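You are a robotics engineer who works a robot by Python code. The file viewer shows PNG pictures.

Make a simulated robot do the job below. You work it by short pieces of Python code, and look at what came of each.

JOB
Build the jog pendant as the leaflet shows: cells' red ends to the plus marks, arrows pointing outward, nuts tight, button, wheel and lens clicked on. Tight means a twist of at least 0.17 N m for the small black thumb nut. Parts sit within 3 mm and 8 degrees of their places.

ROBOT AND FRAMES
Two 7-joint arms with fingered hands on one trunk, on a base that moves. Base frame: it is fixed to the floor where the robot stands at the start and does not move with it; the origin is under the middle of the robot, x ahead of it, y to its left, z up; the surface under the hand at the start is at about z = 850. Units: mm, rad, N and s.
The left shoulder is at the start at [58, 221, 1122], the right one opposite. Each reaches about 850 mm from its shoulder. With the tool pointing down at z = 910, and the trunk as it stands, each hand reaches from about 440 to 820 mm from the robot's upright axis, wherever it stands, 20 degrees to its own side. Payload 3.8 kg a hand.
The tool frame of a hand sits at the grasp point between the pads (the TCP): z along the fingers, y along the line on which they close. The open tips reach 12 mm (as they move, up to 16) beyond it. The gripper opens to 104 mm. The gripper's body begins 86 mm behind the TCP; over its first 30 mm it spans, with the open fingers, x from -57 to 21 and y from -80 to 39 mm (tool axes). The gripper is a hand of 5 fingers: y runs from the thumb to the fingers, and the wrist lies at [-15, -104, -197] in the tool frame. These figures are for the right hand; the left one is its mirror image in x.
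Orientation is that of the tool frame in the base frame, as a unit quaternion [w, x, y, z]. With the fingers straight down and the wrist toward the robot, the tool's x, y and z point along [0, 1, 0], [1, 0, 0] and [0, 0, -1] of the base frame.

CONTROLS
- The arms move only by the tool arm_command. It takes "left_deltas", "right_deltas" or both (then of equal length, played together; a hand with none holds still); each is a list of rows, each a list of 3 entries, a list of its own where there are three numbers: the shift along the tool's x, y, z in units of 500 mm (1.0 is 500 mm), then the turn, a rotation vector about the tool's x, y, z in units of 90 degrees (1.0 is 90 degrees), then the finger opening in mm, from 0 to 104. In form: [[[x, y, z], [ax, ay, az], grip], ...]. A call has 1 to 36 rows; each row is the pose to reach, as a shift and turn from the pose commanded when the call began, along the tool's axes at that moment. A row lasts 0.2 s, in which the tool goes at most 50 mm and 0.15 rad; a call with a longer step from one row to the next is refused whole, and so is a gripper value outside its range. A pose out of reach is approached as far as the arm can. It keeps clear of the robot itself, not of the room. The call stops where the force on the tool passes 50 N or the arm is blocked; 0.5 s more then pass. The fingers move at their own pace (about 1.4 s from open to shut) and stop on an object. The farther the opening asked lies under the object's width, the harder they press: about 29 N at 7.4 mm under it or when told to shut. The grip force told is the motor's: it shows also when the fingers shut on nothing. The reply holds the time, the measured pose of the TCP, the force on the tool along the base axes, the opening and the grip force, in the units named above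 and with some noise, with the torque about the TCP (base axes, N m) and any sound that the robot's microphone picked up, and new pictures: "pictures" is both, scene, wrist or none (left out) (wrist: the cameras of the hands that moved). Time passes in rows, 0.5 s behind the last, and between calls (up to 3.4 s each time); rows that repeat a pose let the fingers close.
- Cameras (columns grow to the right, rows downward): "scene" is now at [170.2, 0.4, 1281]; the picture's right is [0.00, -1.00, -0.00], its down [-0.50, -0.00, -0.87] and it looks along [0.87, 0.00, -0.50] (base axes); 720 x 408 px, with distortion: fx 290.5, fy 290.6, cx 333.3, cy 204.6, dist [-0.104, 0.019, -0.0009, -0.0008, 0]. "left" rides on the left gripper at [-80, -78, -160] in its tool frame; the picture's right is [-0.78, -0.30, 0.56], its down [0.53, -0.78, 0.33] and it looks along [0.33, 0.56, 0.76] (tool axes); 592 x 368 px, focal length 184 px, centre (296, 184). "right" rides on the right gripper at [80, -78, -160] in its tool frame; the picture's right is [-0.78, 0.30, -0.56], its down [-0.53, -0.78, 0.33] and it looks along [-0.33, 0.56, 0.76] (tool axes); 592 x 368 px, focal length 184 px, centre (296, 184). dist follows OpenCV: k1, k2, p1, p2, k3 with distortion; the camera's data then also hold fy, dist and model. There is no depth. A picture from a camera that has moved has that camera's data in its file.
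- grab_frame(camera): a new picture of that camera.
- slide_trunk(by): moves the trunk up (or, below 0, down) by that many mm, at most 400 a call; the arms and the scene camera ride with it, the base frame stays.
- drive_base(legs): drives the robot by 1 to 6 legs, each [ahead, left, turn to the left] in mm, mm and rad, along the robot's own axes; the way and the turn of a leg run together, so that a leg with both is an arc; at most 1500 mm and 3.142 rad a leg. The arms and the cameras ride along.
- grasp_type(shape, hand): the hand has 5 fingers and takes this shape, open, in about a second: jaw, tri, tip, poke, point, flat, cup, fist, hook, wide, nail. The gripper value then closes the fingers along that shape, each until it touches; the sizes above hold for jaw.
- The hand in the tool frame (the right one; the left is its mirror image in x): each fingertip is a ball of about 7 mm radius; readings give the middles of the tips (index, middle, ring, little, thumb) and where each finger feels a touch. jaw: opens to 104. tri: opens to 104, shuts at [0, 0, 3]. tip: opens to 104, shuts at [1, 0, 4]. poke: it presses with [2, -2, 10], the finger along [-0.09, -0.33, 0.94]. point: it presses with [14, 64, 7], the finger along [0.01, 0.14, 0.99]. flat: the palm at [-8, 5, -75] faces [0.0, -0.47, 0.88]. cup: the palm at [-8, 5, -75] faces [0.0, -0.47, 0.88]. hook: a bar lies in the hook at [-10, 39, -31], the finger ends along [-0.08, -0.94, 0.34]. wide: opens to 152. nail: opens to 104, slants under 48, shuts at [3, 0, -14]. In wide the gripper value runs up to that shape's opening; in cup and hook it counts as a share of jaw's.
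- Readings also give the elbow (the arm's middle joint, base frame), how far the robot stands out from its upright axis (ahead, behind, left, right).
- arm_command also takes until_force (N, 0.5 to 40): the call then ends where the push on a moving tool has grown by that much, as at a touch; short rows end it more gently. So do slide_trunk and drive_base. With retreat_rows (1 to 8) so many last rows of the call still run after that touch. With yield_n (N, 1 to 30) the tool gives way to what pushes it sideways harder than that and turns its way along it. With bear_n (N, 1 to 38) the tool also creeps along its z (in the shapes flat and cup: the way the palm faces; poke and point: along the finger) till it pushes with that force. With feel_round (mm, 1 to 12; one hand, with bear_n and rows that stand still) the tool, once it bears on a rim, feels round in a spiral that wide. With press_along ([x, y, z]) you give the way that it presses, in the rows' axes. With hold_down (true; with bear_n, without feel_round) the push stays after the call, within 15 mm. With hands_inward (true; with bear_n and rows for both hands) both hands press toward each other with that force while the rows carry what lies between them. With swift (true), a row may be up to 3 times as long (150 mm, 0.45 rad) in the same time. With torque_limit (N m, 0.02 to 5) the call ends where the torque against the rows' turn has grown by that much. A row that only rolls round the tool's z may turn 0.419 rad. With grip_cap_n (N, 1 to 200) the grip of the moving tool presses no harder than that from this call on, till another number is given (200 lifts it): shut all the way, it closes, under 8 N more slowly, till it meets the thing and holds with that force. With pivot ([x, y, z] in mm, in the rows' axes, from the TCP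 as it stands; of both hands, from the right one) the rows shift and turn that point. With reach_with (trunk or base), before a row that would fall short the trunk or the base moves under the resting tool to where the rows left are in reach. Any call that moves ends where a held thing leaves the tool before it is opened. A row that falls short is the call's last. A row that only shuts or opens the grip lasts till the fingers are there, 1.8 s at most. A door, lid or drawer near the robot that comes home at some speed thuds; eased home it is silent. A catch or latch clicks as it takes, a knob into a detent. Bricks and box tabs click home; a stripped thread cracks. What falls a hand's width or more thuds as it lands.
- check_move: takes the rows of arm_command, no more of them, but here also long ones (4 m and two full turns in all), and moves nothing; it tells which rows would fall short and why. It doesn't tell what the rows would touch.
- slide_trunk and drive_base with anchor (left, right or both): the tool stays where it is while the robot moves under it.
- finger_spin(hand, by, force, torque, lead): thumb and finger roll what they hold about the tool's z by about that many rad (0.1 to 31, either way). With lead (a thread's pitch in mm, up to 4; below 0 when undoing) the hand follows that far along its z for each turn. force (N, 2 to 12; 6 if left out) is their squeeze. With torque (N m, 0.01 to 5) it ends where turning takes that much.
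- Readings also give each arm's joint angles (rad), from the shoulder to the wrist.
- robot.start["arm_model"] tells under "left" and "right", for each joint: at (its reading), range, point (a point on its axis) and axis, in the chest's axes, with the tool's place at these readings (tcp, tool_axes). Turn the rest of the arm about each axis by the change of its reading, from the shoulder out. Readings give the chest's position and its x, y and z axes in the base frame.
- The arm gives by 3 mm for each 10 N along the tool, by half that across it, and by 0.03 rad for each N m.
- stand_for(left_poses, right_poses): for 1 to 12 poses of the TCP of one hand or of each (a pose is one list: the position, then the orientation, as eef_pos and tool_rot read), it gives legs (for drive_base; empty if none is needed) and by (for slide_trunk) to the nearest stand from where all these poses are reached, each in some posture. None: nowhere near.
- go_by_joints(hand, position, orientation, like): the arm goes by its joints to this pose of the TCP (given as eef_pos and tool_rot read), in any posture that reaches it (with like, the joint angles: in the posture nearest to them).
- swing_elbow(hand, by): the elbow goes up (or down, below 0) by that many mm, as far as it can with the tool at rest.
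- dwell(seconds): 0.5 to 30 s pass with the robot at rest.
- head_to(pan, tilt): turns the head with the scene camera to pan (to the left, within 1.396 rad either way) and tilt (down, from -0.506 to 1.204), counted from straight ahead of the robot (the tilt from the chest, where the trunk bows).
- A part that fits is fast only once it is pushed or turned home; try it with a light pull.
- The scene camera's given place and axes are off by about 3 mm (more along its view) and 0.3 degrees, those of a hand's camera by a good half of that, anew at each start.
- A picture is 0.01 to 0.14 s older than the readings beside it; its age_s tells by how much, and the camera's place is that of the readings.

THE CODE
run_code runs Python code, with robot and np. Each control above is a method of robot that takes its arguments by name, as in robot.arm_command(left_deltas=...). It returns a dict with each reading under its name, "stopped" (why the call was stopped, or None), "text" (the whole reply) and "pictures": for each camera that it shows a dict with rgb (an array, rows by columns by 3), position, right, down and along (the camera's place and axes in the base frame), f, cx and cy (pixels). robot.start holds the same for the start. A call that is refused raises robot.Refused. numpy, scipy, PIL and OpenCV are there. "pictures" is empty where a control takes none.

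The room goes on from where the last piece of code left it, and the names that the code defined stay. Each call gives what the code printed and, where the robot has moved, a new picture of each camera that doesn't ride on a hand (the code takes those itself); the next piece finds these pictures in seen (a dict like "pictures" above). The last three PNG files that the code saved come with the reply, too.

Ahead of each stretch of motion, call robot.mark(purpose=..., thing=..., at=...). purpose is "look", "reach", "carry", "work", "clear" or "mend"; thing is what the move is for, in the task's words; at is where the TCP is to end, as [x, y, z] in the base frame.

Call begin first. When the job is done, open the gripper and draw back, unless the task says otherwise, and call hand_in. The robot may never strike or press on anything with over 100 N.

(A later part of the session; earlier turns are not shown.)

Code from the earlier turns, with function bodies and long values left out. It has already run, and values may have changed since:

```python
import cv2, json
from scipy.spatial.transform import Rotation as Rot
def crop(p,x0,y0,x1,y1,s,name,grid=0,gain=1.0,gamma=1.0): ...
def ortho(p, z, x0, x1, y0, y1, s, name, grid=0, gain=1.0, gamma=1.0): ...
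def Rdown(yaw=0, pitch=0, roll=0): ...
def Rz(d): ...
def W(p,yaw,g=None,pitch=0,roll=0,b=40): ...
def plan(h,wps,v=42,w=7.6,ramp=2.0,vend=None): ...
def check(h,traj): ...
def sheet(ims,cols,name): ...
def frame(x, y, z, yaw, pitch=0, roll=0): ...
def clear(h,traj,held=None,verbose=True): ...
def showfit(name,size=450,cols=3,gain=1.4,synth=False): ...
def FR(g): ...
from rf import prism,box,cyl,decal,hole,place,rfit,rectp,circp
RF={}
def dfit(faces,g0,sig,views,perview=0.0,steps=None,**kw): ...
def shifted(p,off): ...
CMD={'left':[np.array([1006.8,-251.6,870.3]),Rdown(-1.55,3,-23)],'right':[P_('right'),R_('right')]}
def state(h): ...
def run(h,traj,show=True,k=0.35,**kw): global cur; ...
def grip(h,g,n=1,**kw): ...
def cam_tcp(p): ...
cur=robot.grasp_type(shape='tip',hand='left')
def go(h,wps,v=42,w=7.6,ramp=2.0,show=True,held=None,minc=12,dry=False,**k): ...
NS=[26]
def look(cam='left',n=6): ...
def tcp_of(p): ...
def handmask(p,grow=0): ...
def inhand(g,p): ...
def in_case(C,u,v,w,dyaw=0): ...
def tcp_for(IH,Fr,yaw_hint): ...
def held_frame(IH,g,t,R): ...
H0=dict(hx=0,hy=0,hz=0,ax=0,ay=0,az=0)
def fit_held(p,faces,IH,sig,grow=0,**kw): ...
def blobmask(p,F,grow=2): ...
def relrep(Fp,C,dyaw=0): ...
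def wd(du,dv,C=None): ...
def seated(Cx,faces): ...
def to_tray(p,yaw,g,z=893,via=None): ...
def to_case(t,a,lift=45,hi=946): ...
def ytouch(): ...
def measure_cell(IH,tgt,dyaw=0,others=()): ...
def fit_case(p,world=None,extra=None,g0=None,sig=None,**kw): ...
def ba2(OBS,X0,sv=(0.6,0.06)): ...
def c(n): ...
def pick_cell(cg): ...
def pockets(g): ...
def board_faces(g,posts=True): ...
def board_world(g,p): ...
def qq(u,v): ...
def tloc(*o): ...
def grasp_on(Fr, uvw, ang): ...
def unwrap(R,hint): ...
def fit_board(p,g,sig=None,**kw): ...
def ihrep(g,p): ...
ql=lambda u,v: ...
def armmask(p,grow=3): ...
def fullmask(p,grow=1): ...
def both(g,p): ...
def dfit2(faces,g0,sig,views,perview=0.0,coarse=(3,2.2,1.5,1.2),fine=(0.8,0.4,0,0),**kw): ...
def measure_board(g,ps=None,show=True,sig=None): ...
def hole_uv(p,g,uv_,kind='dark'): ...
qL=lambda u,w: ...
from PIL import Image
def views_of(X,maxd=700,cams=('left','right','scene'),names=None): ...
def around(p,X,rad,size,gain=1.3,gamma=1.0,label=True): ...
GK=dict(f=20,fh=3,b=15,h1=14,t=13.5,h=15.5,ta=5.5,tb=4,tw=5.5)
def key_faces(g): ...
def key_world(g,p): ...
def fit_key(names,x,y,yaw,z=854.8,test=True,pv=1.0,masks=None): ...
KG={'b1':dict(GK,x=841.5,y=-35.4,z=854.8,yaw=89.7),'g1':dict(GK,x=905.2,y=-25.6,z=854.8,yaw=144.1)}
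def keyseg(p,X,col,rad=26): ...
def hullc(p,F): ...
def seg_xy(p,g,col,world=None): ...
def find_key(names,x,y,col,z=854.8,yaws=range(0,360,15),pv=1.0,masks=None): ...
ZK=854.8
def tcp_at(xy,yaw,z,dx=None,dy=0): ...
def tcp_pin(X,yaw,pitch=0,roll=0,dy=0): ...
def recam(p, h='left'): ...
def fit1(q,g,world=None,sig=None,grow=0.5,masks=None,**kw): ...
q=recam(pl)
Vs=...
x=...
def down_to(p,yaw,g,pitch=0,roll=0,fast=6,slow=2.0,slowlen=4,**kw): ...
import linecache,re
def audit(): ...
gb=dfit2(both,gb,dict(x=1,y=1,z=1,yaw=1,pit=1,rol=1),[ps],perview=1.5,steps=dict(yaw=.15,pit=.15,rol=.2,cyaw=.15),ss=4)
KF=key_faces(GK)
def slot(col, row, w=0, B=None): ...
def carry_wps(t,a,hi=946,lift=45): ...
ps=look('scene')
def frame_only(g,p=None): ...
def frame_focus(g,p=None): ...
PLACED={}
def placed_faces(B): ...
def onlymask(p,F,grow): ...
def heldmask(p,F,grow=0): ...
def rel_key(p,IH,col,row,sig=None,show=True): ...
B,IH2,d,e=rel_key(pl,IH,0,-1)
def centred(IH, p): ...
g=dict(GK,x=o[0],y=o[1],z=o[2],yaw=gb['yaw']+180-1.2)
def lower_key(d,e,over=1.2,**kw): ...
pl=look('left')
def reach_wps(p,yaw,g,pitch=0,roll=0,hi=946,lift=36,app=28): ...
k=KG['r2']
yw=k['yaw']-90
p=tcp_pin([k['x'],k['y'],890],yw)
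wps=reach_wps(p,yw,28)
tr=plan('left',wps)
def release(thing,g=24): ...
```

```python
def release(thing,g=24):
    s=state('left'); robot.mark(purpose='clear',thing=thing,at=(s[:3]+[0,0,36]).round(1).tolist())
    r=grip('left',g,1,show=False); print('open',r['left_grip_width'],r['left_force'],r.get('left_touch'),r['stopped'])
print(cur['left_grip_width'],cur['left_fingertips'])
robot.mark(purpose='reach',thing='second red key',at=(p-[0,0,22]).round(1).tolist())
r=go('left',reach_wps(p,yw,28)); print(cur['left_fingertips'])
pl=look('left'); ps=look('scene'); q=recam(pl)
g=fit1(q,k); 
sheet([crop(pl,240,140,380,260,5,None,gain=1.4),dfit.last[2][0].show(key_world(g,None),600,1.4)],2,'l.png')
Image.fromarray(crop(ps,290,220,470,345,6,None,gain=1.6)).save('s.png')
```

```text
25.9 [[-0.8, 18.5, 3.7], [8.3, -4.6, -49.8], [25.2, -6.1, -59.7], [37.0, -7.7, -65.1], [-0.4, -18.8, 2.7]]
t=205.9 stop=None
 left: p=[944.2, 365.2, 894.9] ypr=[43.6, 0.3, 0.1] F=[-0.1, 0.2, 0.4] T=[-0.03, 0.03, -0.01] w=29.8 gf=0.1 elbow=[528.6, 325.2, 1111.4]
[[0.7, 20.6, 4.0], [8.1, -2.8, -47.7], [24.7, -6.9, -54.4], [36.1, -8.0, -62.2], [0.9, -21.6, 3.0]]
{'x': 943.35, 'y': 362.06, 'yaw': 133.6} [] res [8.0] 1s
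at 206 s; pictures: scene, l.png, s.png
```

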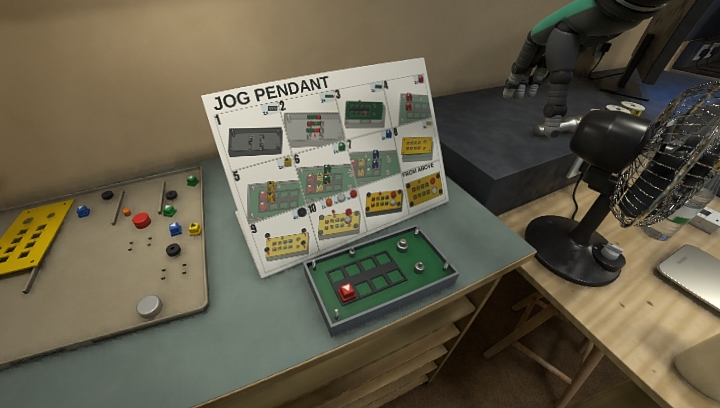

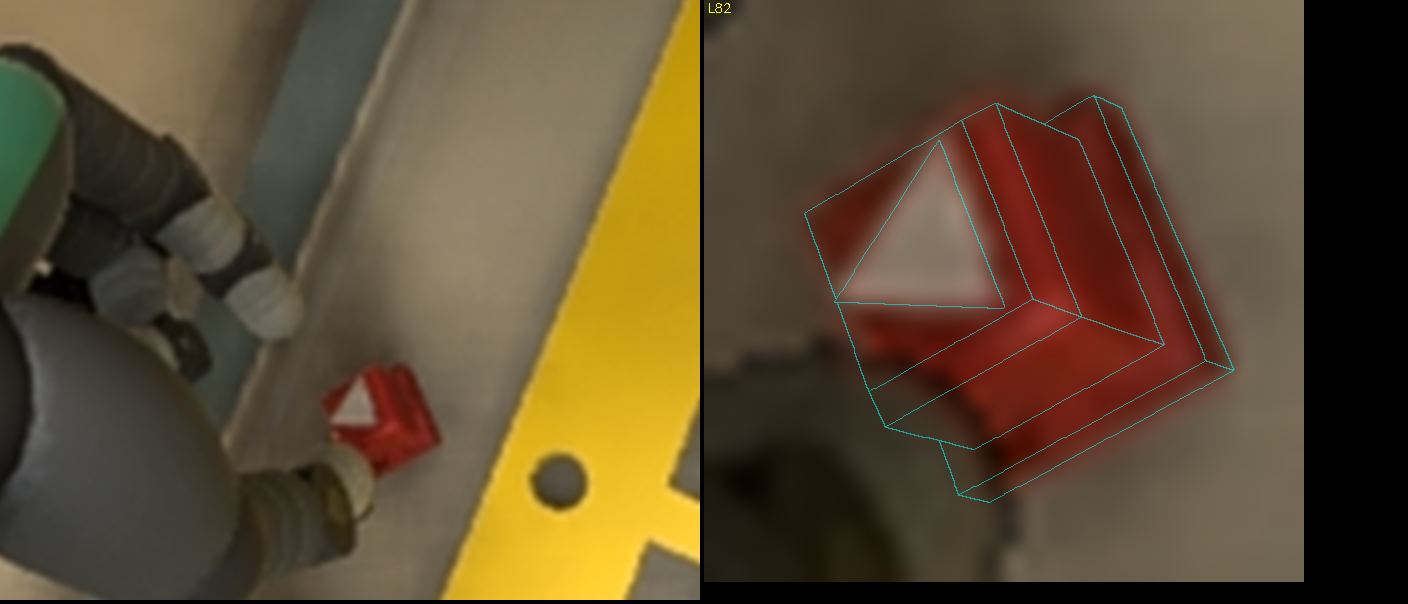

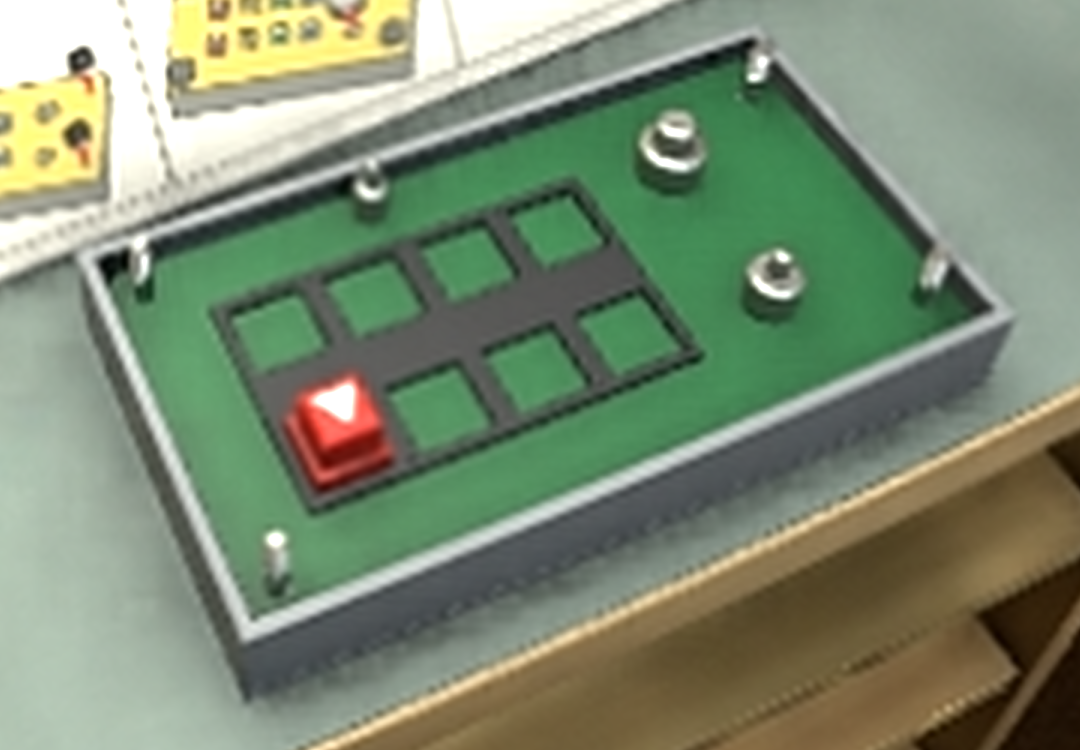

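```python
def pick(X,q,yaw,g1,pitch=0,roll=0,dy=0,cap=10,nclose=3,fast=6.5,gshut=0,**kw):
    s=state('left'); p=tcp_pin(X,yaw,pitch,roll,dy)+CMD['left'][0]-q['tcp']
    D=s[2]-p[2]; nf=int(np.ceil(max(D-3,0)/fast)); ds=list(np.linspace(0,max(D-3,0),nf+1)[1:])+[D]; e=np.r_[p,yaw,pitch,roll,g1]; tr=[]
    for i,dd in enumerate(ds):
        kk=min(1,(i+1)/max(1,min(nf,2))); t=s+(e-s)*kk; t[2]=s[2]-dd; tr.append(t)
    e=e.copy(); e[6]=gshut; e[:3]+=Rdown(yaw,pitch,roll)@np.array([0,dy,0]); tr+=[e]*nclose
    r=run('left',np.array(tr),grip_cap_n=cap,k=0.25,**kw); print(cur['left_fingertips']); return r
def held_key(g,name='l.png'):
    pl2=look('left'); q2=recam(pl2); g2=fit1(q2,g,sig=dict(x=2,y=2,z=0.3,yaw=6,pit=2,rol=2)); IH=inhand(g2,q2)
    print('key base in tool',IH[0].round(1),'axis at grip',(IH[0]+IH[1]@[0,0,13.5]).round(1))
    sheet([crop(pl2,265,175,335,245,7,None,gain=1.6),dfit.last[2][0].show(key_world(g2,None),490,1.6)],2,name); return IH
def seat_check(ps,keys=None,name='s.png'):
    gs=dfit2(both,dict(gb),dict(cx=.01),[ps],perview=2.0,masks={ps['name']:armmask(ps)|blobmask(ps,placed_faces(gb),1)},ss=4,verbose=False); qs=shifted(ps,dfit.off[ps['name']]); ims=[]
    for kk in keys or PLACED:
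        cc,rr=PLACED[kk]; o,_=slot(cc,rr,0,gb); g0=dict(GK,x=o[0],y=o[1],z=o[2],yaw=gb['yaw']+(0 if rr>0 else 180))
        oth=[f for f in placed_faces(gb) if not f[1].endswith(kk)]+frame_only(gb)
        g2=dfit(lambda g,p:key_world(g,p)+oth,g0,dict(x=1,y=1,z=.01,yaw=4,pit=4,rol=4),[qs],focus=key_world,steps=dict(yaw=1,pit=1,rol=1),extras=(0.8,0.3,0,0),verbose=False,masks={ps['name']:armmask(ps)})
        print(kk,'uv',(FR(gb)[1].T@(FR(g2)[0]-o))[:2].round(1),'ypr',np.round([g2['yaw']-g0['yaw'],g2['pit'],g2['rol']],1)); ims.append(dfit.last[2][0].show(key_world(g2,None)+oth,300,1.6))
    sheet(ims,4,name)
seat_check(ps)
KG['r2']=g; yw=g['yaw']-90
r=pick([g['x'],g['y'],ZK+13.3],q,yw,24)
IH=held_key(g)
```

```text
offs {'S83': [0.52, -0.42, 0.2]}
r1 uv [-0.   0.7] ypr [ 0.4 -1.6  1.5]
t=208.8 stop=None
 left: p=[942.3, 361.1, 871.2] ypr=[43.6, 0.3, 0.2] F=[0.1, -0.2, -0.4] T=[-0.01, -0.04, -0.01] w=9.4 gf=9.8 elbow=[529.4, 325.3, 1108.4]
 EXTRA: left_mean force: [-0.02, -0.19, -0.05] | left_touch: [[-1.7, 7.6, 4.3], -, -, -, [0.1, -9.6, 3.6]] | right_mean force: [0.06, 0.1, 0.26]
[[-0.5, 12.0, 3.8], [7.1, -3.1, -55.3], [25.1, -6.9, -63.3], [36.3, -7.0, -69.1], [0.5, -13.9, 2.6]]
{'x': 942.48, 'y': 361.97, 'z': 854.82, 'yaw': 132.62, 'pit': 0.3, 'rol': 1.31} [] res [7.1] 1s
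key base in tool [ 0.8 -1.8 17.3] axis at grip [ 0.6 -1.6  3.8]
at 209 s; pictures: scene, s.png, l.png
```

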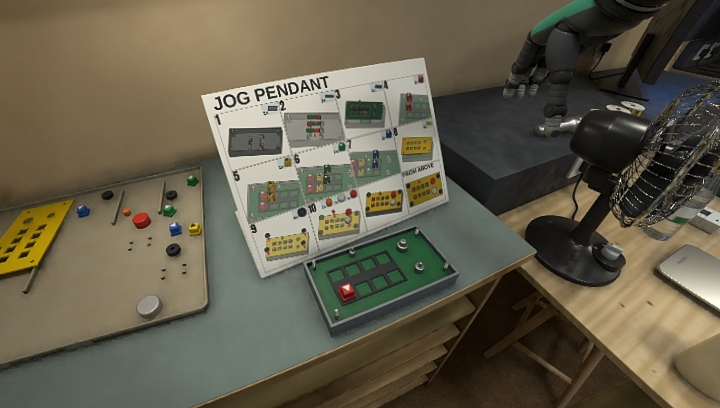

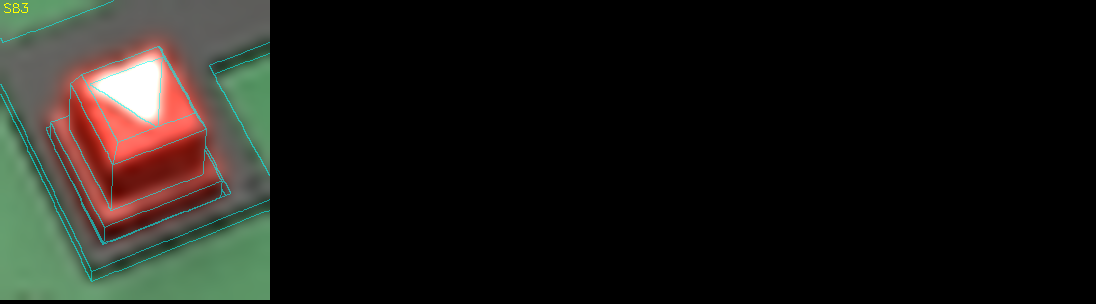

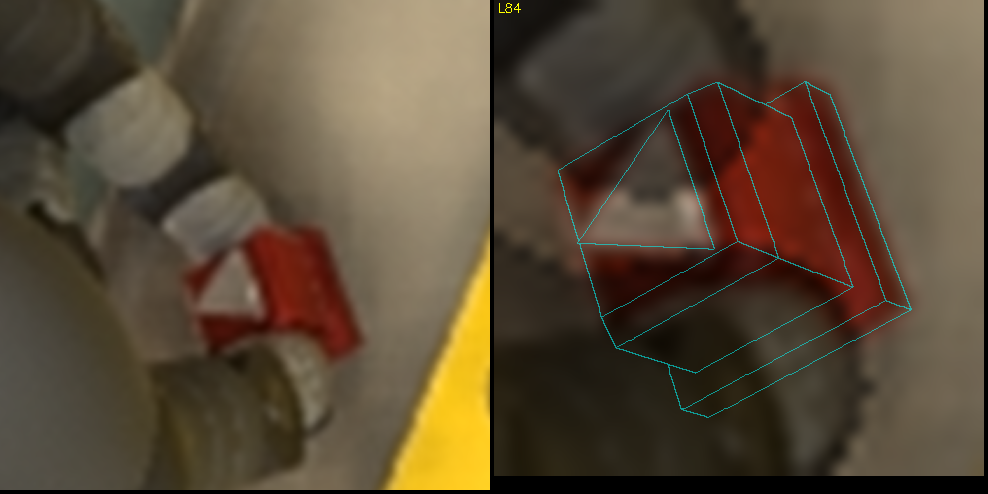

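```python
def blend(A,B_,k=0.5): return (A[0]*(1-k)+B_[0]*k,A[1])
def carry_key(thing,IH,col,row,hint,w=8,**kw):
    t,a=tcp_for(IH,slot(col,row,w),hint); print('target',t.round(1),a.round(1))
    robot.mark(purpose='carry',thing=thing+' into its pocket',at=(t-[0,0,w]).round(1).tolist())
    r=go('left',carry_wps(t,a,**kw)); print(cur['left_fingertips'])
    pl=look('left'); ps=look('scene')
    Image.fromarray(crop(ps,290,220,470,345,5,None,gain=1.6)).save('s.png')
    return pl,ps
IH=blend(IH,centred(IH,c('L84')))
pl,ps=carry_key('second red key',IH,0,1,-92)
B,IH2,d,e=rel_key(pl,IH,0,1)
```

```text
target [ 595.9 -273.4  902.6] [-91.6   0.7  -1.1]
t=214.1 stop=None
 left: p=[596.6, -276.1, 904.3] ypr=[-91.5, 0.7, -0.9] F=[0.3, -0.6, -1.0] T=[0.02, 0.0, 0.01] w=9.4 gf=10.3 elbow=[650.8, 152.4, 1173.0]
 EXTRA: left_touch: [[-1.0, 7.4, 3.7], -, -, -, [-0.1, -9.2, 2.7]]
[[-0.5, 12.0, 3.8], [8.6, -1.7, -57.4], [25.0, -3.2, -66.5], [36.4, -4.7, -69.7], [0.5, -13.9, 2.6]]
{'x': 575.25, 'y': -338.57, 'z': 876.77, 'yaw': -2.63, 'pit': 0.15, 'rol': 0.1} [] res [6.5] 3s
{'hx': -0.9, 'hy': 1.0, 'hz': -1.12, 'ax': 1.68, 'ay': -0.62, 'az': -0.33} [] res [11.4] 0s
key - pocket uvw [ 1.17 -0.76 10.41] ypr [ 0.4  1.4 -0.5] | axis at grip in tool [0.2 0.1 3.4]
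at 214 s; pictures: scene, s.png, a.png
```

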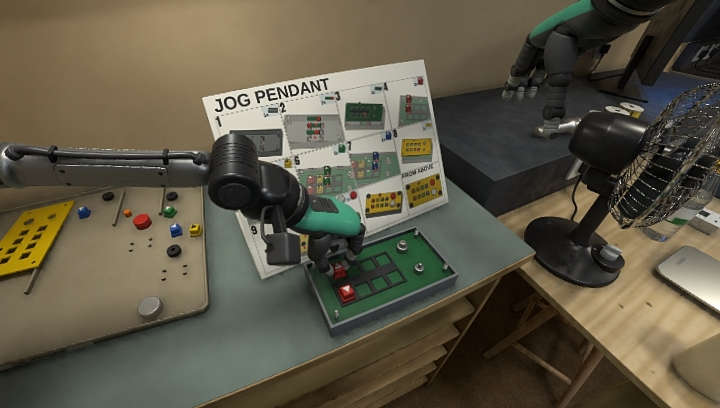

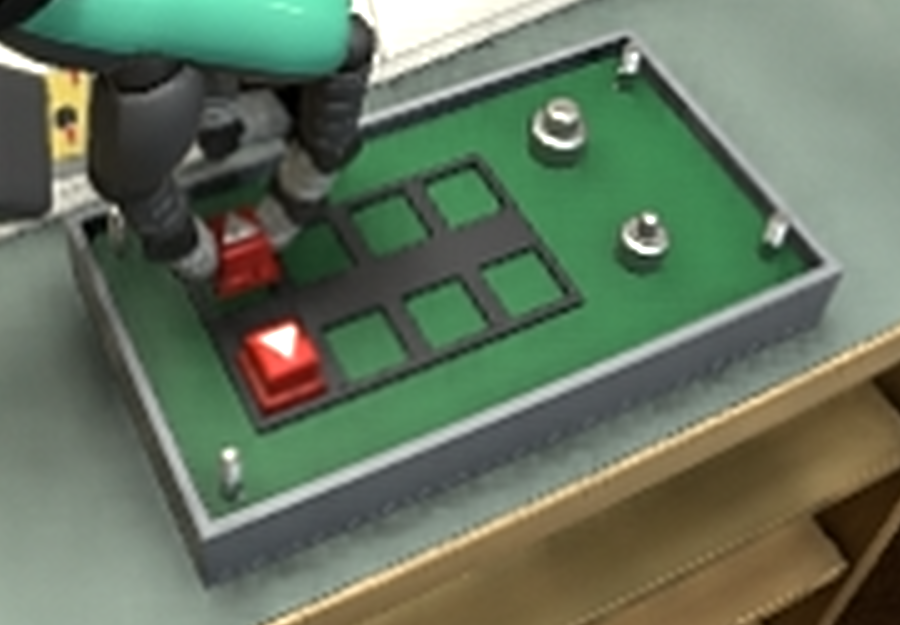

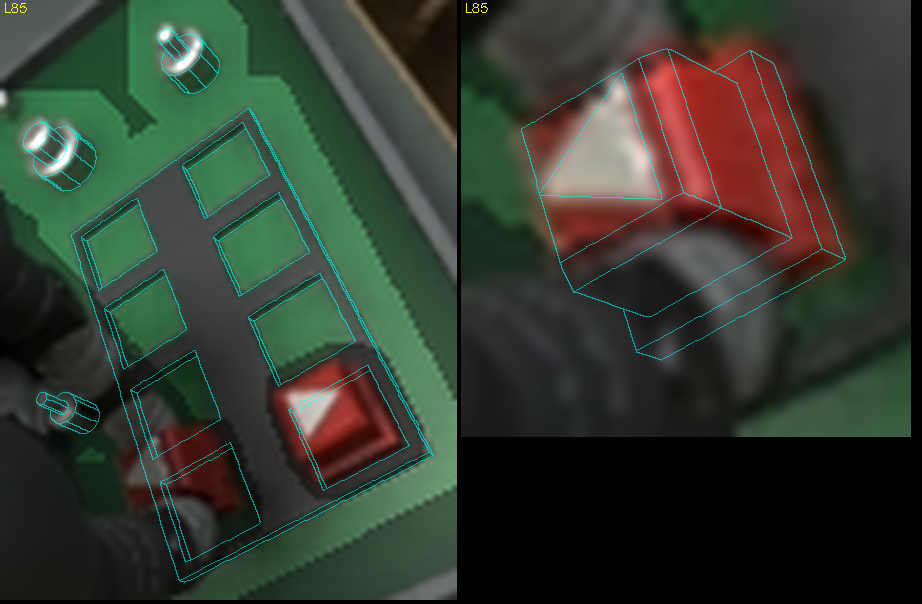

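```python
def reg_scene(ps,extra=None):
    m=armmask(ps)
    if PLACED: m=m|blobmask(ps,placed_faces(gb),1)
    if extra is not None: m=m|blobmask(ps,extra,2)
    dfit2(both,dict(gb),dict(cx=.01),[ps],perview=2.0,masks={ps['name']:m},ss=4,verbose=False); return shifted(ps,dfit.off[ps['name']])
def moved(p,Fa,Fb):
    # the same picture, with the camera moved so that frame Fa becomes Fb
    M=Fb[1]@Fa[1].T; q=dict(p); q['position']=Fb[0]+M@(p['position']-Fa[0])
    for n in('right','down','along'): q[n]=M@p[n]
    return q
def tipfaces(p_read,t,R):
    F=[]
    for nm,tp in (('i',p_read['left_fingertips'][0]),('t',p_read['left_fingertips'][4])):
        F.append(t+R@np.array(tp))
    return F
def rel_key2(pl,ps,B,IH2,col,row):
    t,R=cam_tcp(pl); ql=moved(pl,FR(B),FR(gb)); M=FR(gb)[1]@FR(B)[1].T; t2=FR(gb)[0]+M@(t-FR(B)[0]); R2=M@R
    Fk=place(KF,(t2+R2@IH2[0],R2@IH2[1])); qs=reg_scene(ps,Fk)
    ms=np.zeros(ps['rgb'].shape[:2],np.uint8); A=RF['pin'](qs); red=keycol(A); 
    # mask the grey fingers in front of the key: inside its outline, what is not of its colour or the arrow
    sil=blobmask(qs,Fk,0); tips=np.array(pl['read']['left_fingertips'])
    for tp,sg in ((tips[0],1),(tips[4],-1)):
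        for dz,dy,rr in ((0,0,7.5),(-8,3,8.5),(-16,6,10),(-28,10,12)):
            X=t2+R2@(tp+[0,sg*dy,dz]); uv=RF['pj'](qs,X[None])[0][0]; dist=(X-qs['position'])@qs['along']; dk=(t2+R2@IH2[0]+R2@IH2[1]@[0,0,13]-qs['position'])@qs['along']
            front=(X-(t2+R2@IH2[0]))[:2]@(qs['position']-X)[:2]>-300
            mm=np.zeros_like(ms); cv2.circle(mm,(int(uv[0]*4),int(uv[1]*4)),int((rr*qs['f']/dist+0.7)*4),1,-1,8,2)
            ms|=mm if front else mm*(~sil)
    masks={pl['name']:heldmask(pl,place(KF,(t+R@IH2[0],R@IH2[1]))),ps['name']:ms>0}
    g=dfit(lambda g,p:place(KF,held_frame(IH2,g,t2,R2)[:2]),H0,dict(hx=1.0,hy=0.8,hz=1.0,ax=2,ay=4,az=4),[ql,qs],masks=masks,steps=dict(ax=1,ay=1,az=1),extras=(1,0.6,0.3,0,0))
    showfit('b.png',450,2,1.8)
    o,Rw,IH3=held_frame(IH2,g,t2,R2); so,sR=slot(col,row,0,gb); d=FR(gb)[1].T@(o-so); e=Rot.from_matrix(FR(gb)[1].T@Rw@Rz(0 if row>0 else 180)).as_euler('ZYX',degrees=True)
    print('two views: key - pocket uvw',d.round(2),'ypr',e.round(1),'| axis at grip in tool',(IH3[0]+IH3[1]@[0,0,13.5]).round(1)); return IH3,d,e
def keycol(A): return None
IH3,d,e=rel_key2(pl,ps,B,IH2,0,1)
```

```text
offs {'S86': [0.22, -0.24, 0.66]}
{'hx': -0.4, 'hy': 0.74, 'hz': -0.94, 'ax': -3.2, 'ay': 0.23, 'az': 1.4} [] res [10.9, 10.3] 1s
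two views: key - pocket uvw [ 1.91 -1.13 11.37] ypr [-1.  -1.8 -0.2] | axis at grip in tool [-0.3  0.1  2.4]
at 214 s; pictures: b.png
```

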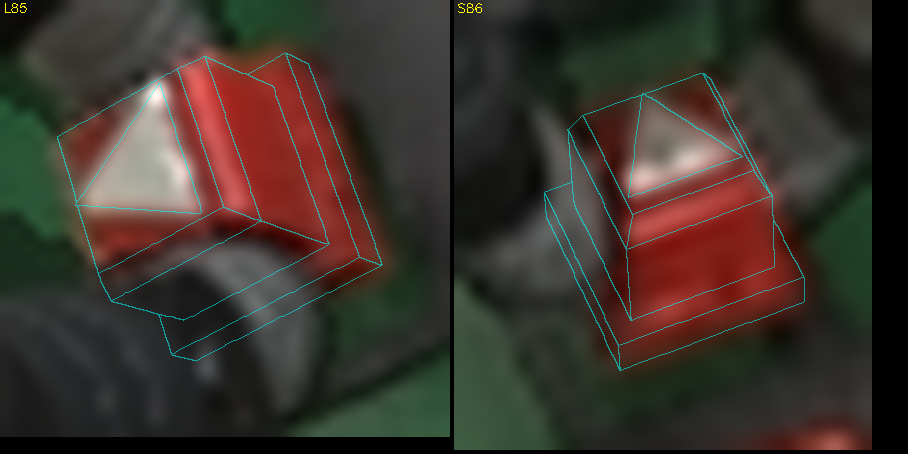

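```python
def key_faces(g):
    F=box(0,0,g['f'],g['f'],0,g['fh']-g['fc'],'key','fl')+prism(rectp(0,0,g['f'],g['f']),g['fh']-g['fc'],g['fh'],'key','fc',rectp(0,0,g['f']-2*g['fc'],g['f']-2*g['fc']))+box(0,0,g['b'],g['b'],g['fh'],g['h1'],'key','bo')
    m=g['b']-(g['b']-g['t'])*0.28; hm=g['h']-(g['h']-g['h1'])*0.28
    F+=prism(rectp(0,0,g['b'],g['b']),g['h1'],hm,'key','ch',rectp(0,0,m,m))+prism(rectp(0,0,m,m),hm,g['h'],'key','c2',rectp(0,0,g['t'],g['t']))
    F+=decal([(-g['tw'],-g['tb']),(g['tw'],-g['tb']),(0,g['ta'])],g['h']+g['th'],'arrow','ar')
    return F
GK.update(fc=0.8,th=0.05,h1=16.5,t=11.5)
VS=[(c('L74'),KG['r1']),(c('L82'),KG['r2']),(c('L39'),KG['b1']),(c('L39'),KG['y2']),(c('L39'),KG['g1']),(c('L74'),KG['y1']),(c('L4'),KG['b1']),(c('L51'),KG['b2']),(c('S83'),dict(x=559.3,y=-270.5,z=876.6,yaw=177.5))]
views=[];g0=dict(GK);sig={};masks={}
for i,(pp,gg) in enumerate(VS):
    qq_=dict(pp); qq_['name']=f"{pp['name']}_{i}"; qq_['i']=i; views.append(qq_)
    g1=dict(GK,**{n:gg[n] for n in('x','y','z','yaw')})
    if pp['cam']=='left': masks[qq_['name']]=handmask(pp,0.5)
    g1=dfit(key_world,g1,dict(x=2,y=2,yaw=4),[qq_],masks=masks,steps=dict(yaw=1),extras=(1.5,1,0.5,0,0),verbose=False)
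    for n in('x','y','z','yaw'): g0[n+str(i)]=g1[n]
    sig.update({f'x{i}':1,f'y{i}':1,f'yaw{i}':2})
sig.update(f=1,fh=1,b=1,h1=1.5,t=1.5,h=1.5,ta=1,tb=1,tw=1,th=0.4,fc=0.3)
def multi(g,p):
    i=p['i']; F=place(key_faces(g),frame(g[f'x{i}'],g[f'y{i}'],g[f'z{i}'],g[f'yaw{i}']))
    return F+(frame_only(gb) if p['cam']=='scene' else [])
import re as _re
keys=list(sig); idx={p['name']:p['i'] for p in views}
x0=np.array([g0[k_] for k_ in keys]); stp=np.array([1 if k_.startswith('yaw') else 0.2 for k_ in keys])
own=[int(_re.search(r'\d$',k_).group()) if _re.match(r'(x|y|yaw)\d$',k_) else -1 for k_ in keys]
G_=lambda x:dict(g0,**dict(zip(keys,map(float,x))))
x,Vs=RF['rfit'](lambda x,p:multi(G_(x),p),x0,[sig[k_] for k_ in keys],views,step=stp,masks=masks,extras=(0.6,0.3,0,0,0,0),verbose=False,skip=lambda i,p:own[i] not in(-1,p['i']),focus=lambda x,p:place(key_faces(G_(x)),frame(*[G_(x)[n+str(p['i'])] for n in('x','y','z','yaw')])))
gk=G_(x); print({k_:round(gk[k_],2) for k_ in keys if own[keys.index(k_)]<0},[round(float(v.sc),1) for v in Vs])
sheet([v.show(multi(gk,v.p),280,1.4) for v in Vs],5,'a.png')
```

```text
Traceback (most recent call last):
  File "code148", line 13, in <module>
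    if pp['cam']=='left': masks[qq_['name']]=handmask(pp,0.5)
                                             ~~~~~~~~^^^^^^^^
  File "code71", line 3, in handmask
    t,R=cam_tcp(p); tips=np.array(p['read']['left_fingertips']); uv=proj(p,t+tips[[0,4]]@R.T)
                                  ~^^^^^^^^
KeyError: 'read'
at 214 s; pictures: none, as the robot has not moved
```

```python
views=[];g0=dict(GK);sig={};masks={}
for i,(pp,gg) in enumerate(VS):
    qq_=dict(pp); qq_['name']=f"{pp['name']}_{i}"; qq_['i']=i; views.append(qq_)
    g1=dict(GK,**{n:gg[n] for n in('x','y','z','yaw')})
    if pp['cam']=='left' and i<2: masks[qq_['name']]=handmask(pp,0.5)
    g1=dfit(key_world,g1,dict(x=2,y=2,yaw=4),[qq_],masks=masks,steps=dict(yaw=1),extras=(1.5,1,0.5,0,0),verbose=False)
    for n in('x','y','z','yaw'): g0[n+str(i)]=g1[n]
    sig.update({f'x{i}':1,f'y{i}':1,f'yaw{i}':2})
sig.update(f=1,fh=1,b=1,h1=1.5,t=1.5,h=1.5,ta=1,tb=1,tw=1,th=0.4,fc=0.3)
def multi(g,p):
    i=p['i']; F=place(key_faces(g),frame(g[f'x{i}'],g[f'y{i}'],g[f'z{i}'],g[f'yaw{i}']))
    return F+(frame_only(gb) if p['cam']=='scene' else [])
keys=list(sig)
x0=np.array([g0[k_] for k_ in keys]); stp=np.array([1 if k_.startswith('yaw') else 0.2 for k_ in keys])
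own=[int(k_[-1]) if re.match(r'(x|y|yaw)\d$',k_) else -1 for k_ in keys]
GG_=lambda x:dict(g0,**dict(zip(keys,map(float,x))))
x,Vs=RF['rfit'](lambda x,p:multi(GG_(x),p),x0,[sig[k_] for k_ in keys],views,step=stp,masks=masks,extras=(0.6,0.3,0,0,0,0),verbose=False,skip=lambda i,p:own[i] not in(-1,p['i']),focus=lambda x,p:place(key_faces(GG_(x)),frame(*[GG_(x)[n+str(p['i'])] for n in('x','y','z','yaw')])))
gk=GG_(x); print({k_:round(gk[k_],2) for k_ in keys if own[keys.index(k_)]<0},[round(float(v.sc),1) for v in Vs])
sheet([v.show(multi(gk,v.p),280,1.4) for v in Vs],5,'a.png')
```

```text
{'f': 20.03, 'fh': 4.95, 'b': 15.8, 'h1': 16.21, 't': 10.81, 'h': 19.09, 'ta': 6.52, 'tb': 4.36, 'tw': 6.02, 'th': 0.06, 'fc': 0.68} [10.4, 7.3, 12.1, 20.5, 10.2, 12.9, 9.9, 8.8, 11.4]
at 214 s; pictures: a.png
```

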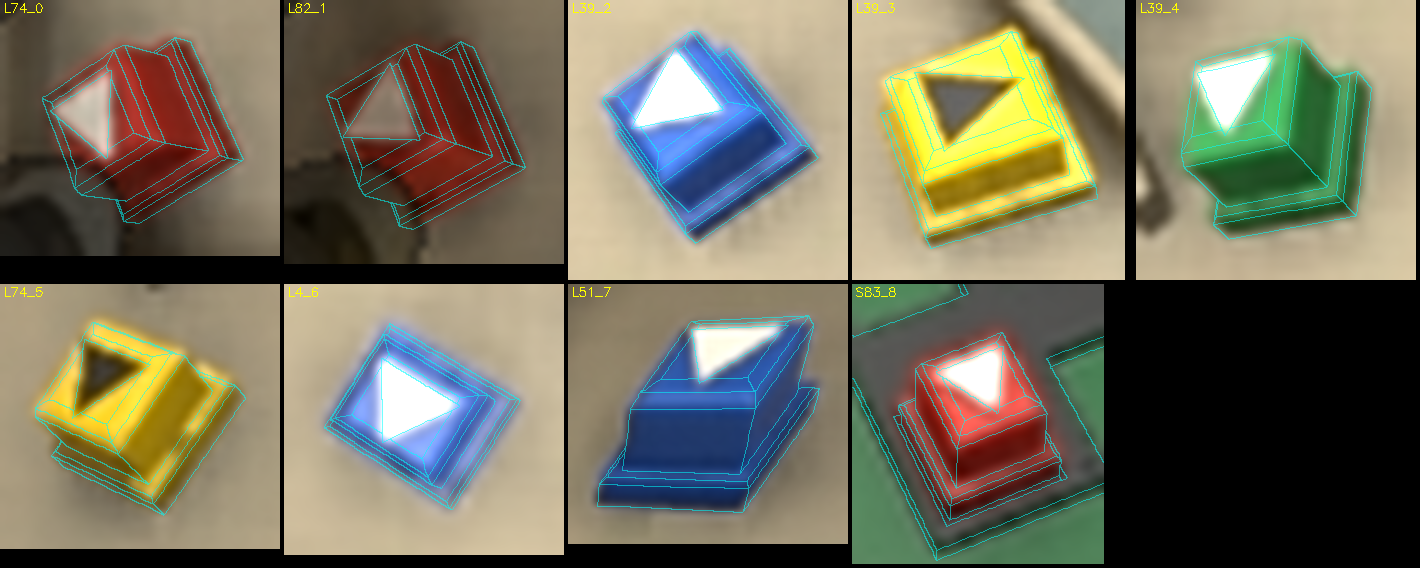

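```python
GK.update(f=20,fh=4.9,b=15.9,h1=16.3,t=11,h=19,ta=6.5,tb=4.4,tw=6,th=0.05,fc=0.7)
for kk in KG: KG[kk]=dict(GK,**{n:KG[kk][n] for n in('x','y','z','yaw')})
KF=key_faces(GK)
B,IH2,d,e=rel_key(pl,(IH3[0],IH[1]),0,1,show=False)
IH3,d,e=rel_key2(pl,ps,B,IH2,0,1)
```

```text
{'x': 575.26, 'y': -338.57, 'z': 876.77, 'yaw': -2.66, 'pit': 0.16, 'rol': 0.06} [] res [6.5] 3s
{'hx': -0.1, 'hy': -0.08, 'hz': -0.26, 'ax': -1.69, 'ay': -0.81, 'az': 1.23} [] res [11.0] 1s
key - pocket uvw [ 1.82 -1.27 11.63] ypr [-1.1 -2.  -0.6] | axis at grip in tool [-0.3 -0.   2.2]
offs {'S86': [0.22, -0.24, 0.67]}
{'hx': -0.09, 'hy': 0.2, 'hz': -0.03, 'ax': -0.51, 'ay': -0.06, 'az': 0.47} [] res [10.7, 9.8] 2s
two views: key - pocket uvw [ 2.02 -1.35 11.67] ypr [-1.5 -2.5 -0.6] | axis at grip in tool [-0.4  0.1  2.2]
at 214 s; pictures: b.png
```

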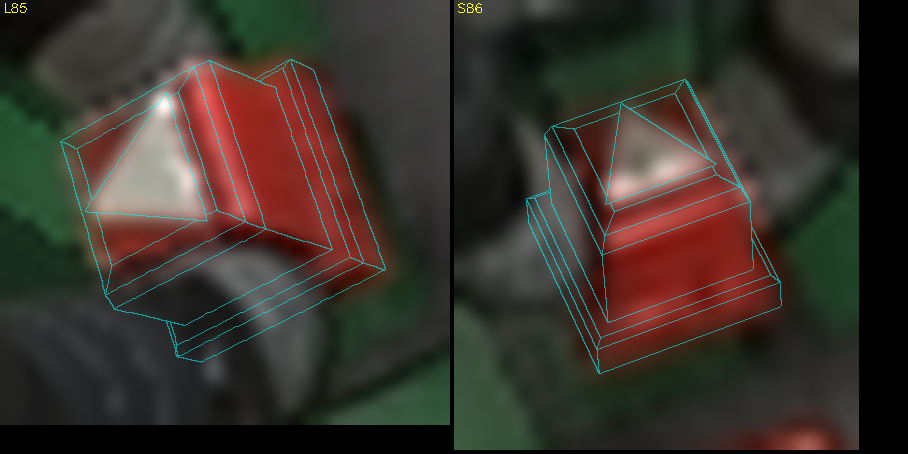

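```python
r=lower_key([1.45,-1.0,10.8],[-0.6],over=1.5); print(cur['left_fingertips'])
pl=look('left'); ps=look('scene'); B,IH4,d,e=rel_key(pl,(IH3[0]+[0.5,0.5,1.0],IH[1]),0,1,sig=dict(hx=1.0,hy=0.5,hz=0.05,ax=1,ay=3,az=3))
print('tcp above board',(cam_tcp(pl)[0][2]-B['z']).round(2))
Image.fromarray(crop(ps,310,250,380,310,12,None,gain=1.8)).save('s.png')
```

```text
t=216.3 stop=stopped in row 7 (left hand): the force on the tool changed by as much as was asked; the commanded pose now lies on the row's line, as far along as the tool got
 left: p=[598.1, -273.2, 892.3] ypr=[-90.9, 0.9, -0.8] F=[-0.7, -0.2, 3.0] T=[0.0, -0.01, -0.01] w=9.6 gf=9.8 elbow=[648.4, 152.0, 1170.5]
 EXTRA: left_touch: [[-1.3, 6.5, 3.7], -, -, -, [-0.6, -9.3, 2.9]] | stopped in row 7 (left hand): the force on the tool changed by as much as was asked; the commanded pose now lies on the row's line, as far along as the tool got
[[-0.5, 12.0, 3.8], [8.6, -1.7, -57.4], [25.0, -3.2, -66.5], [36.4, -4.7, -69.7], [-1.5, -13.6, 2.3]]
{'x': 574.72, 'y': -338.3, 'z': 875.41, 'yaw': -2.64, 'pit': 0.25, 'rol': -0.04} [] res [6.6] 4s
{'hx': 0.02, 'hy': -0.26, 'hz': -0.0, 'ax': -0.62, 'ay': 0.25, 'az': -1.37} [] res [10.3] 1s
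key - pocket uvw [ 1.14  0.96 -0.66] ypr [ 2.  -0.9  0.5] | axis at grip in tool [-0.1  0.7  3.2]
tcp above board 16.25
at 216 s; pictures: scene, a.png, s.png
```

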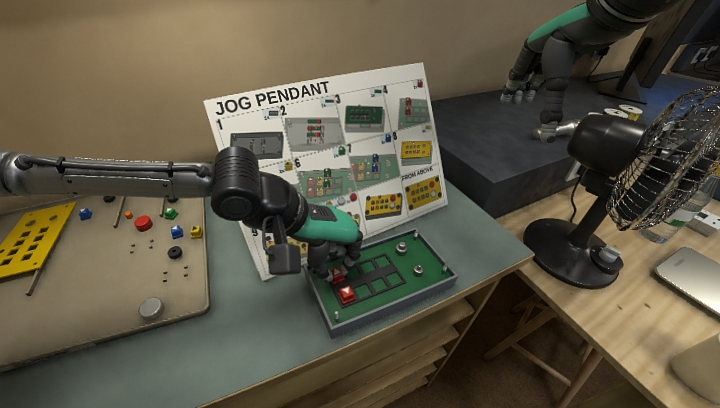

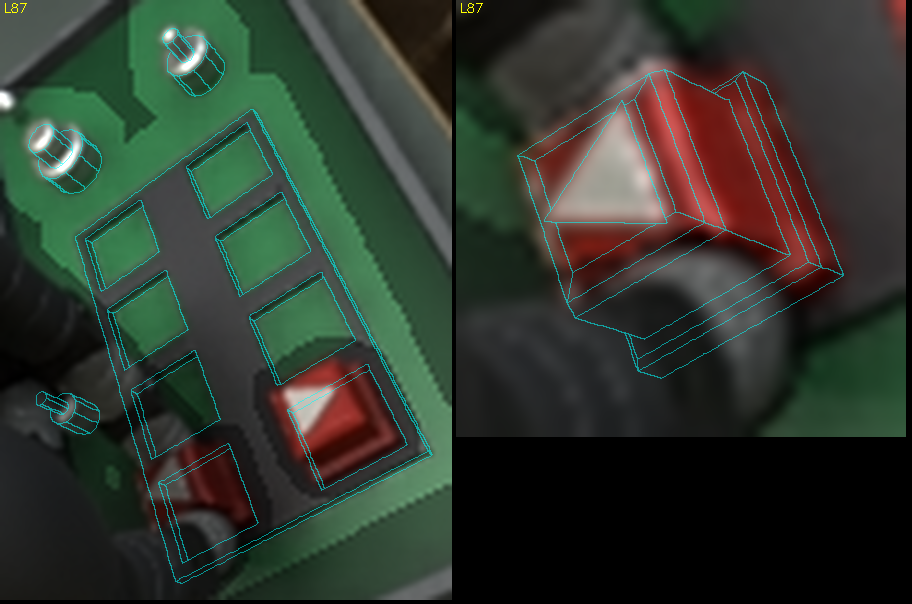

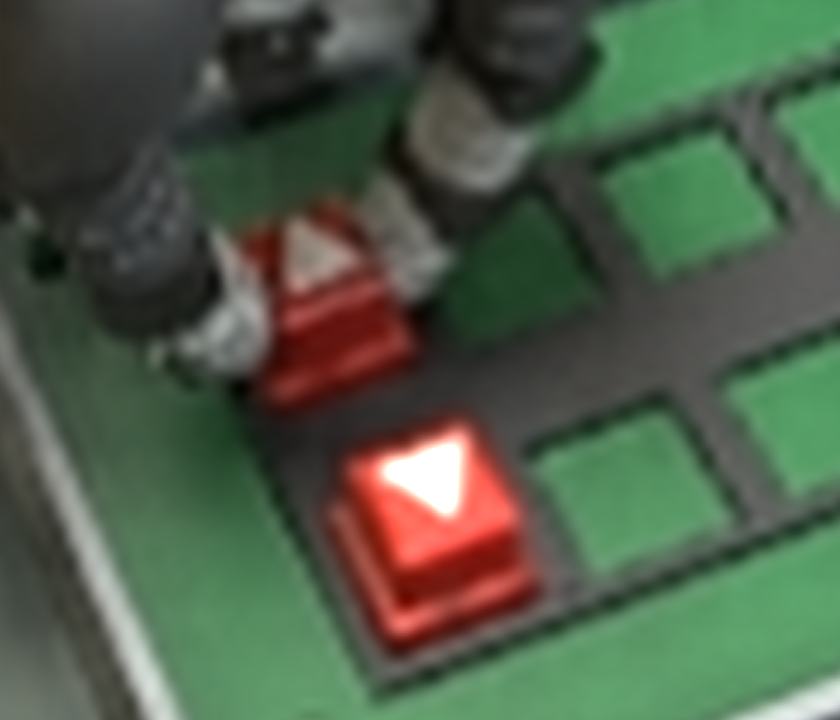

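```python
PLACED['r2']=(0,1)
ims=[ortho(c(n),854.8,760,850,285,375,5,None,grid=10,gain=1.3) for n in ('L74','L76','L82')]
sheet(ims,3,'a.png'); print([c(n)['position'].round(0) for n in ('L74','L76','L82')])
k=KG['y1']; yw=k['yaw']-180
for rl in (0,10):
    p=tcp_pin([k['x'],k['y'],890],yw,0,rl); tr=plan('left',reach_wps(p,yw,28,0,rl)); print(check('left',tr)); o=clear('left',tr)
```

```text
[array([ 672.,  276., 1041.]), array([ 670.,  273., 1022.]), array([ 945.,  252., 1053.])]
every row is in reach
min clear: leaf-hand, leaf-arm, backwall, leftwall, table, [ikerr max], held: leaf, wall, table [ 22. 116. 260.  10.  31.   0.] ikmax 0.0 argmin [ 5  0 17 17 18  0] n 19 elbow end [ 402.  364. 1055.]
every row is in reach
min clear: leaf-hand, leaf-arm, backwall, leftwall, table, [ikerr max], held: leaf, wall, table [ 25. 116. 270.  35.  31.   0.] ikmax 0.0 argmin [ 5  0 17 17 18 18] n 19 elbow end [ 376.  363. 1043.]
at 216 s; pictures: scene, a.png
```

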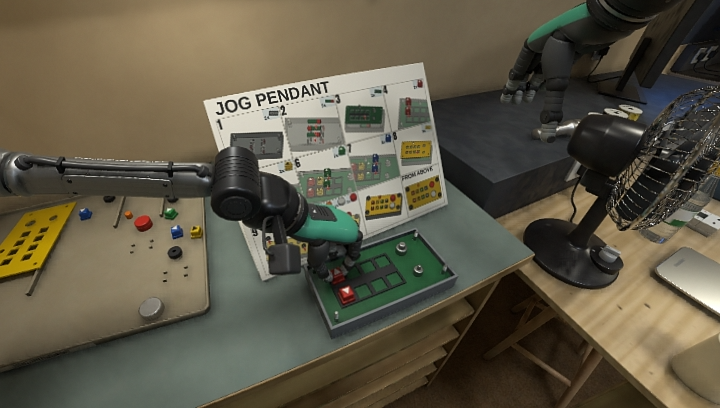

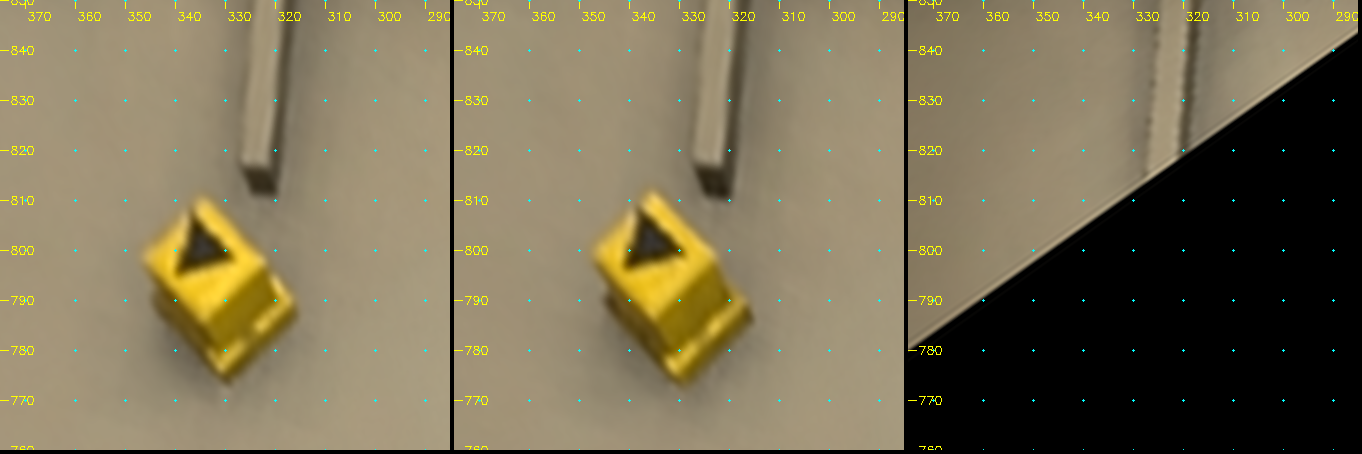

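```python
def goto_key(thing,kk,yw,roll=0,pitch=0,**kw):
    k=KG[kk]; p=tcp_pin([k['x'],k['y'],890],yw,pitch,roll)
    robot.mark(purpose='reach',thing=thing,at=(p-[0,0,22]).round(1).tolist())
    r=go('left',reach_wps(p,yw,28,pitch,roll,**kw)); print(cur['left_fingertips'])
    pl=look('left'); ps=look('scene'); q=recam(pl); g=fit1(q,k)
    sheet([crop(pl,240,140,380,260,4,None,gain=1.4),dfit.last[2][0].show(key_world(g,None),480,1.4),crop(ps,300,235,420,325,4.5,None,gain=1.5)],3,'l.png')
    return pl,ps,q,g
release('second red key')
pl,ps,q,g=goto_key('first yellow key','y1',KG['y1']['yaw']-180,10)
seat_check(ps)
```

```text
open 24.0 [-0.8, 0.1, -0.5] None None
t=222.0 stop=None
 left: p=[785.4, 328.2, 894.5] ypr=[-46.2, -0.4, 9.8] F=[0.5, 0.0, 0.4] T=[0.02, 0.01, 0.01] w=25.8 gf=0.1 elbow=[374.1, 362.6, 1041.3]
[[0.9, 20.6, 3.6], [8.7, -4.2, -47.0], [25.6, -7.0, -55.0], [37.1, -8.1, -62.3], [-0.2, -21.7, 2.7]]
{'x': 786.37, 'y': 328.5, 'yaw': 134.4} [] res [13.7] 1s
offs {'S90': [0.51, -0.4, 0.22]}
r1 uv [-0.2  0.8] ypr [ 0.4 -0.8  0.6]
r2 uv [-0.1  0.7] ypr [ 1.2 -0.2 -1.3]
at 222 s; pictures: scene, l.png, s.png
```

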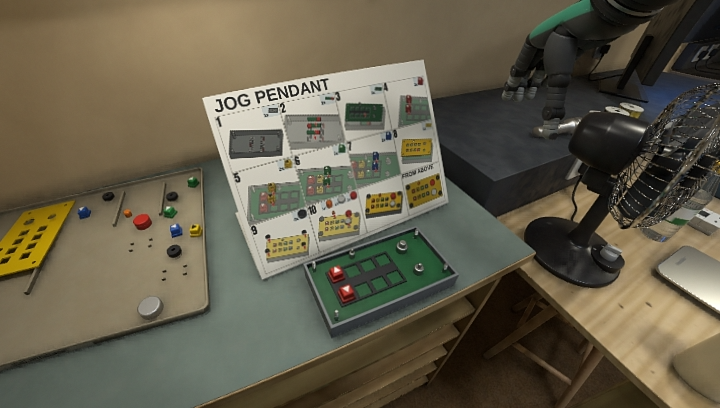

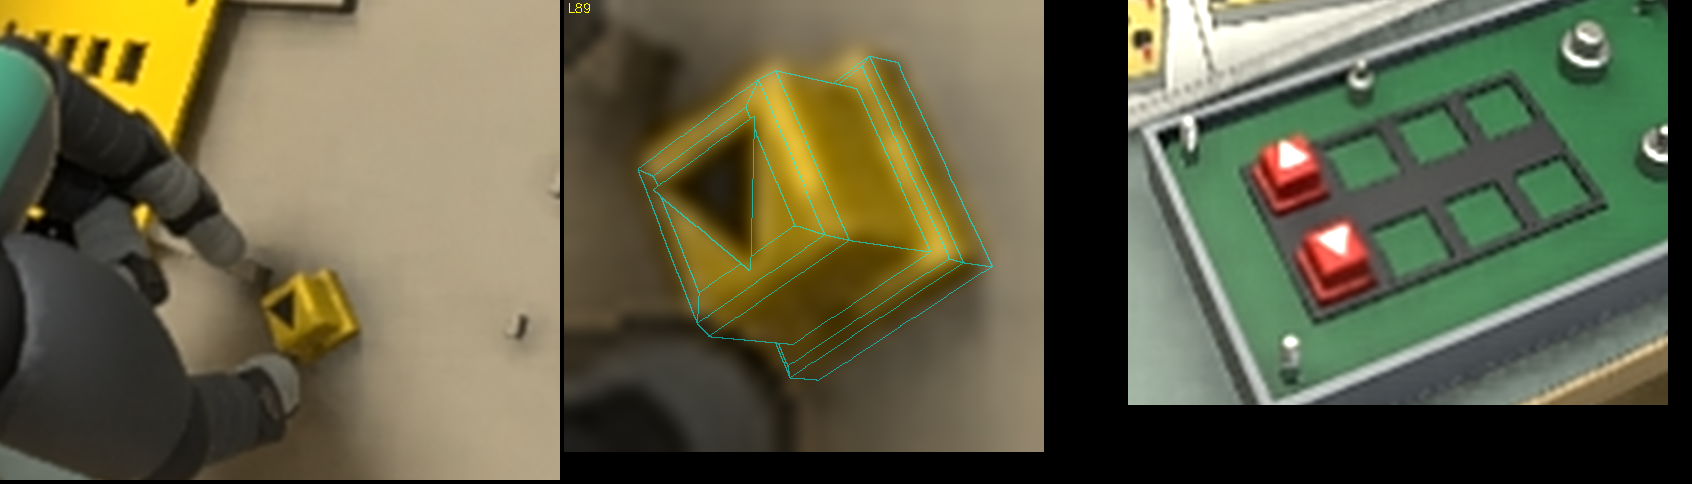

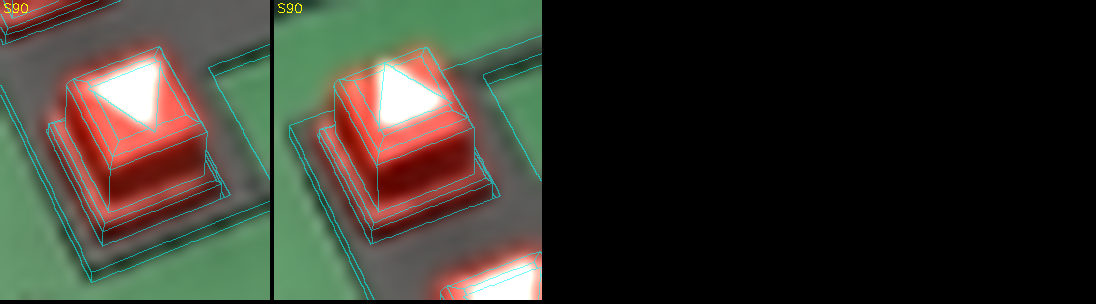

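```python
KG['y1']=g; yw=g['yaw']-180
r=pick([g['x'],g['y'],ZK+13.3],q,yw,24,0,10)
IH=held_key(g)
assert cur['left_grip_force']>8 and abs(IH[0][2]-17)<2.5
def est(IH,p): return blend(IH,centred(IH,p),0.4)
IH=est(IH,c('L%d'%NS[0]))
pl,ps=carry_key('first yellow key',IH,1,-1,0)
B,IH2,d,e=rel_key(pl,IH,1,-1,sig=dict(hx=1.0,hy=1.0,hz=0.05,ax=1,ay=4,az=4))
```

```text
t=224.8 stop=None
 left: p=[786.2, 328.9, 871.9] ypr=[-45.8, -0.3, 10.0] F=[-0.6, 0.8, 0.2] T=[0.02, -0.03, 0.03] w=9.2 gf=9.6 elbow=[373.0, 365.5, 1043.5]
 EXTRA: left_mean force: [-0.48, -0.47, -0.31] | left_touch: [[-1.0, 7.2, 4.1], -, -, -, [0.1, -8.6, 2.5]] | right_mean force: [-0.31, 0.04, 0.21]
[[-1.5, 10.7, 3.2], [9.3, -3.3, -55.0], [24.9, -6.5, -62.1], [35.5, -6.9, -67.4], [0.6, -14.3, 3.0]]
{'x': 785.77, 'y': 328.08, 'z': 854.8, 'yaw': 132.13, 'pit': -1.11, 'rol': -0.64} [] res [10.8] 1s
key base in tool [-5.1 -0.6 16.2] axis at grip [-3.  -0.8  2.9]
target [ 558.9 -295.5  900.6] [-0.5 -1.1  9. ]
t=229.4 stop=None
 left: p=[559.2, -295.3, 897.5] ypr=[-0.2, -1.2, 9.2] F=[-0.2, 0.4, 0.3] T=[0.01, 0.0, -0.02] w=9.1 gf=10.0 elbow=[619.8, -44.0, 1206.5]
 EXTRA: left_touch: [[-0.5, 7.2, 3.8], -, -, -, [0.2, -8.7, 2.8]]
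[[-1.5, 10.7, 3.2], [9.4, -1.4, -57.8], [25.1, -4.4, -65.0], [36.7, -5.1, -69.9], [0.6, -14.3, 3.0]]
{'x': 575.55, 'y': -338.48, 'z': 877.51, 'yaw': -2.33, 'pit': 0.37, 'rol': -0.27} [] res [12.1] 4s
{'hx': 0.76, 'hy': 0.33, 'hz': -0.0, 'ax': -0.9, 'ay': 0.54, 'az': 0.61} [] res [10.7] 1s
key - pocket uvw [-0.79  2.37  5.51] ypr [-0.7  0.5  0.8] | axis at grip in tool [-2.7 -1.1  2. ]
at 229 s; pictures: scene, l.png, s.png, a.png
```

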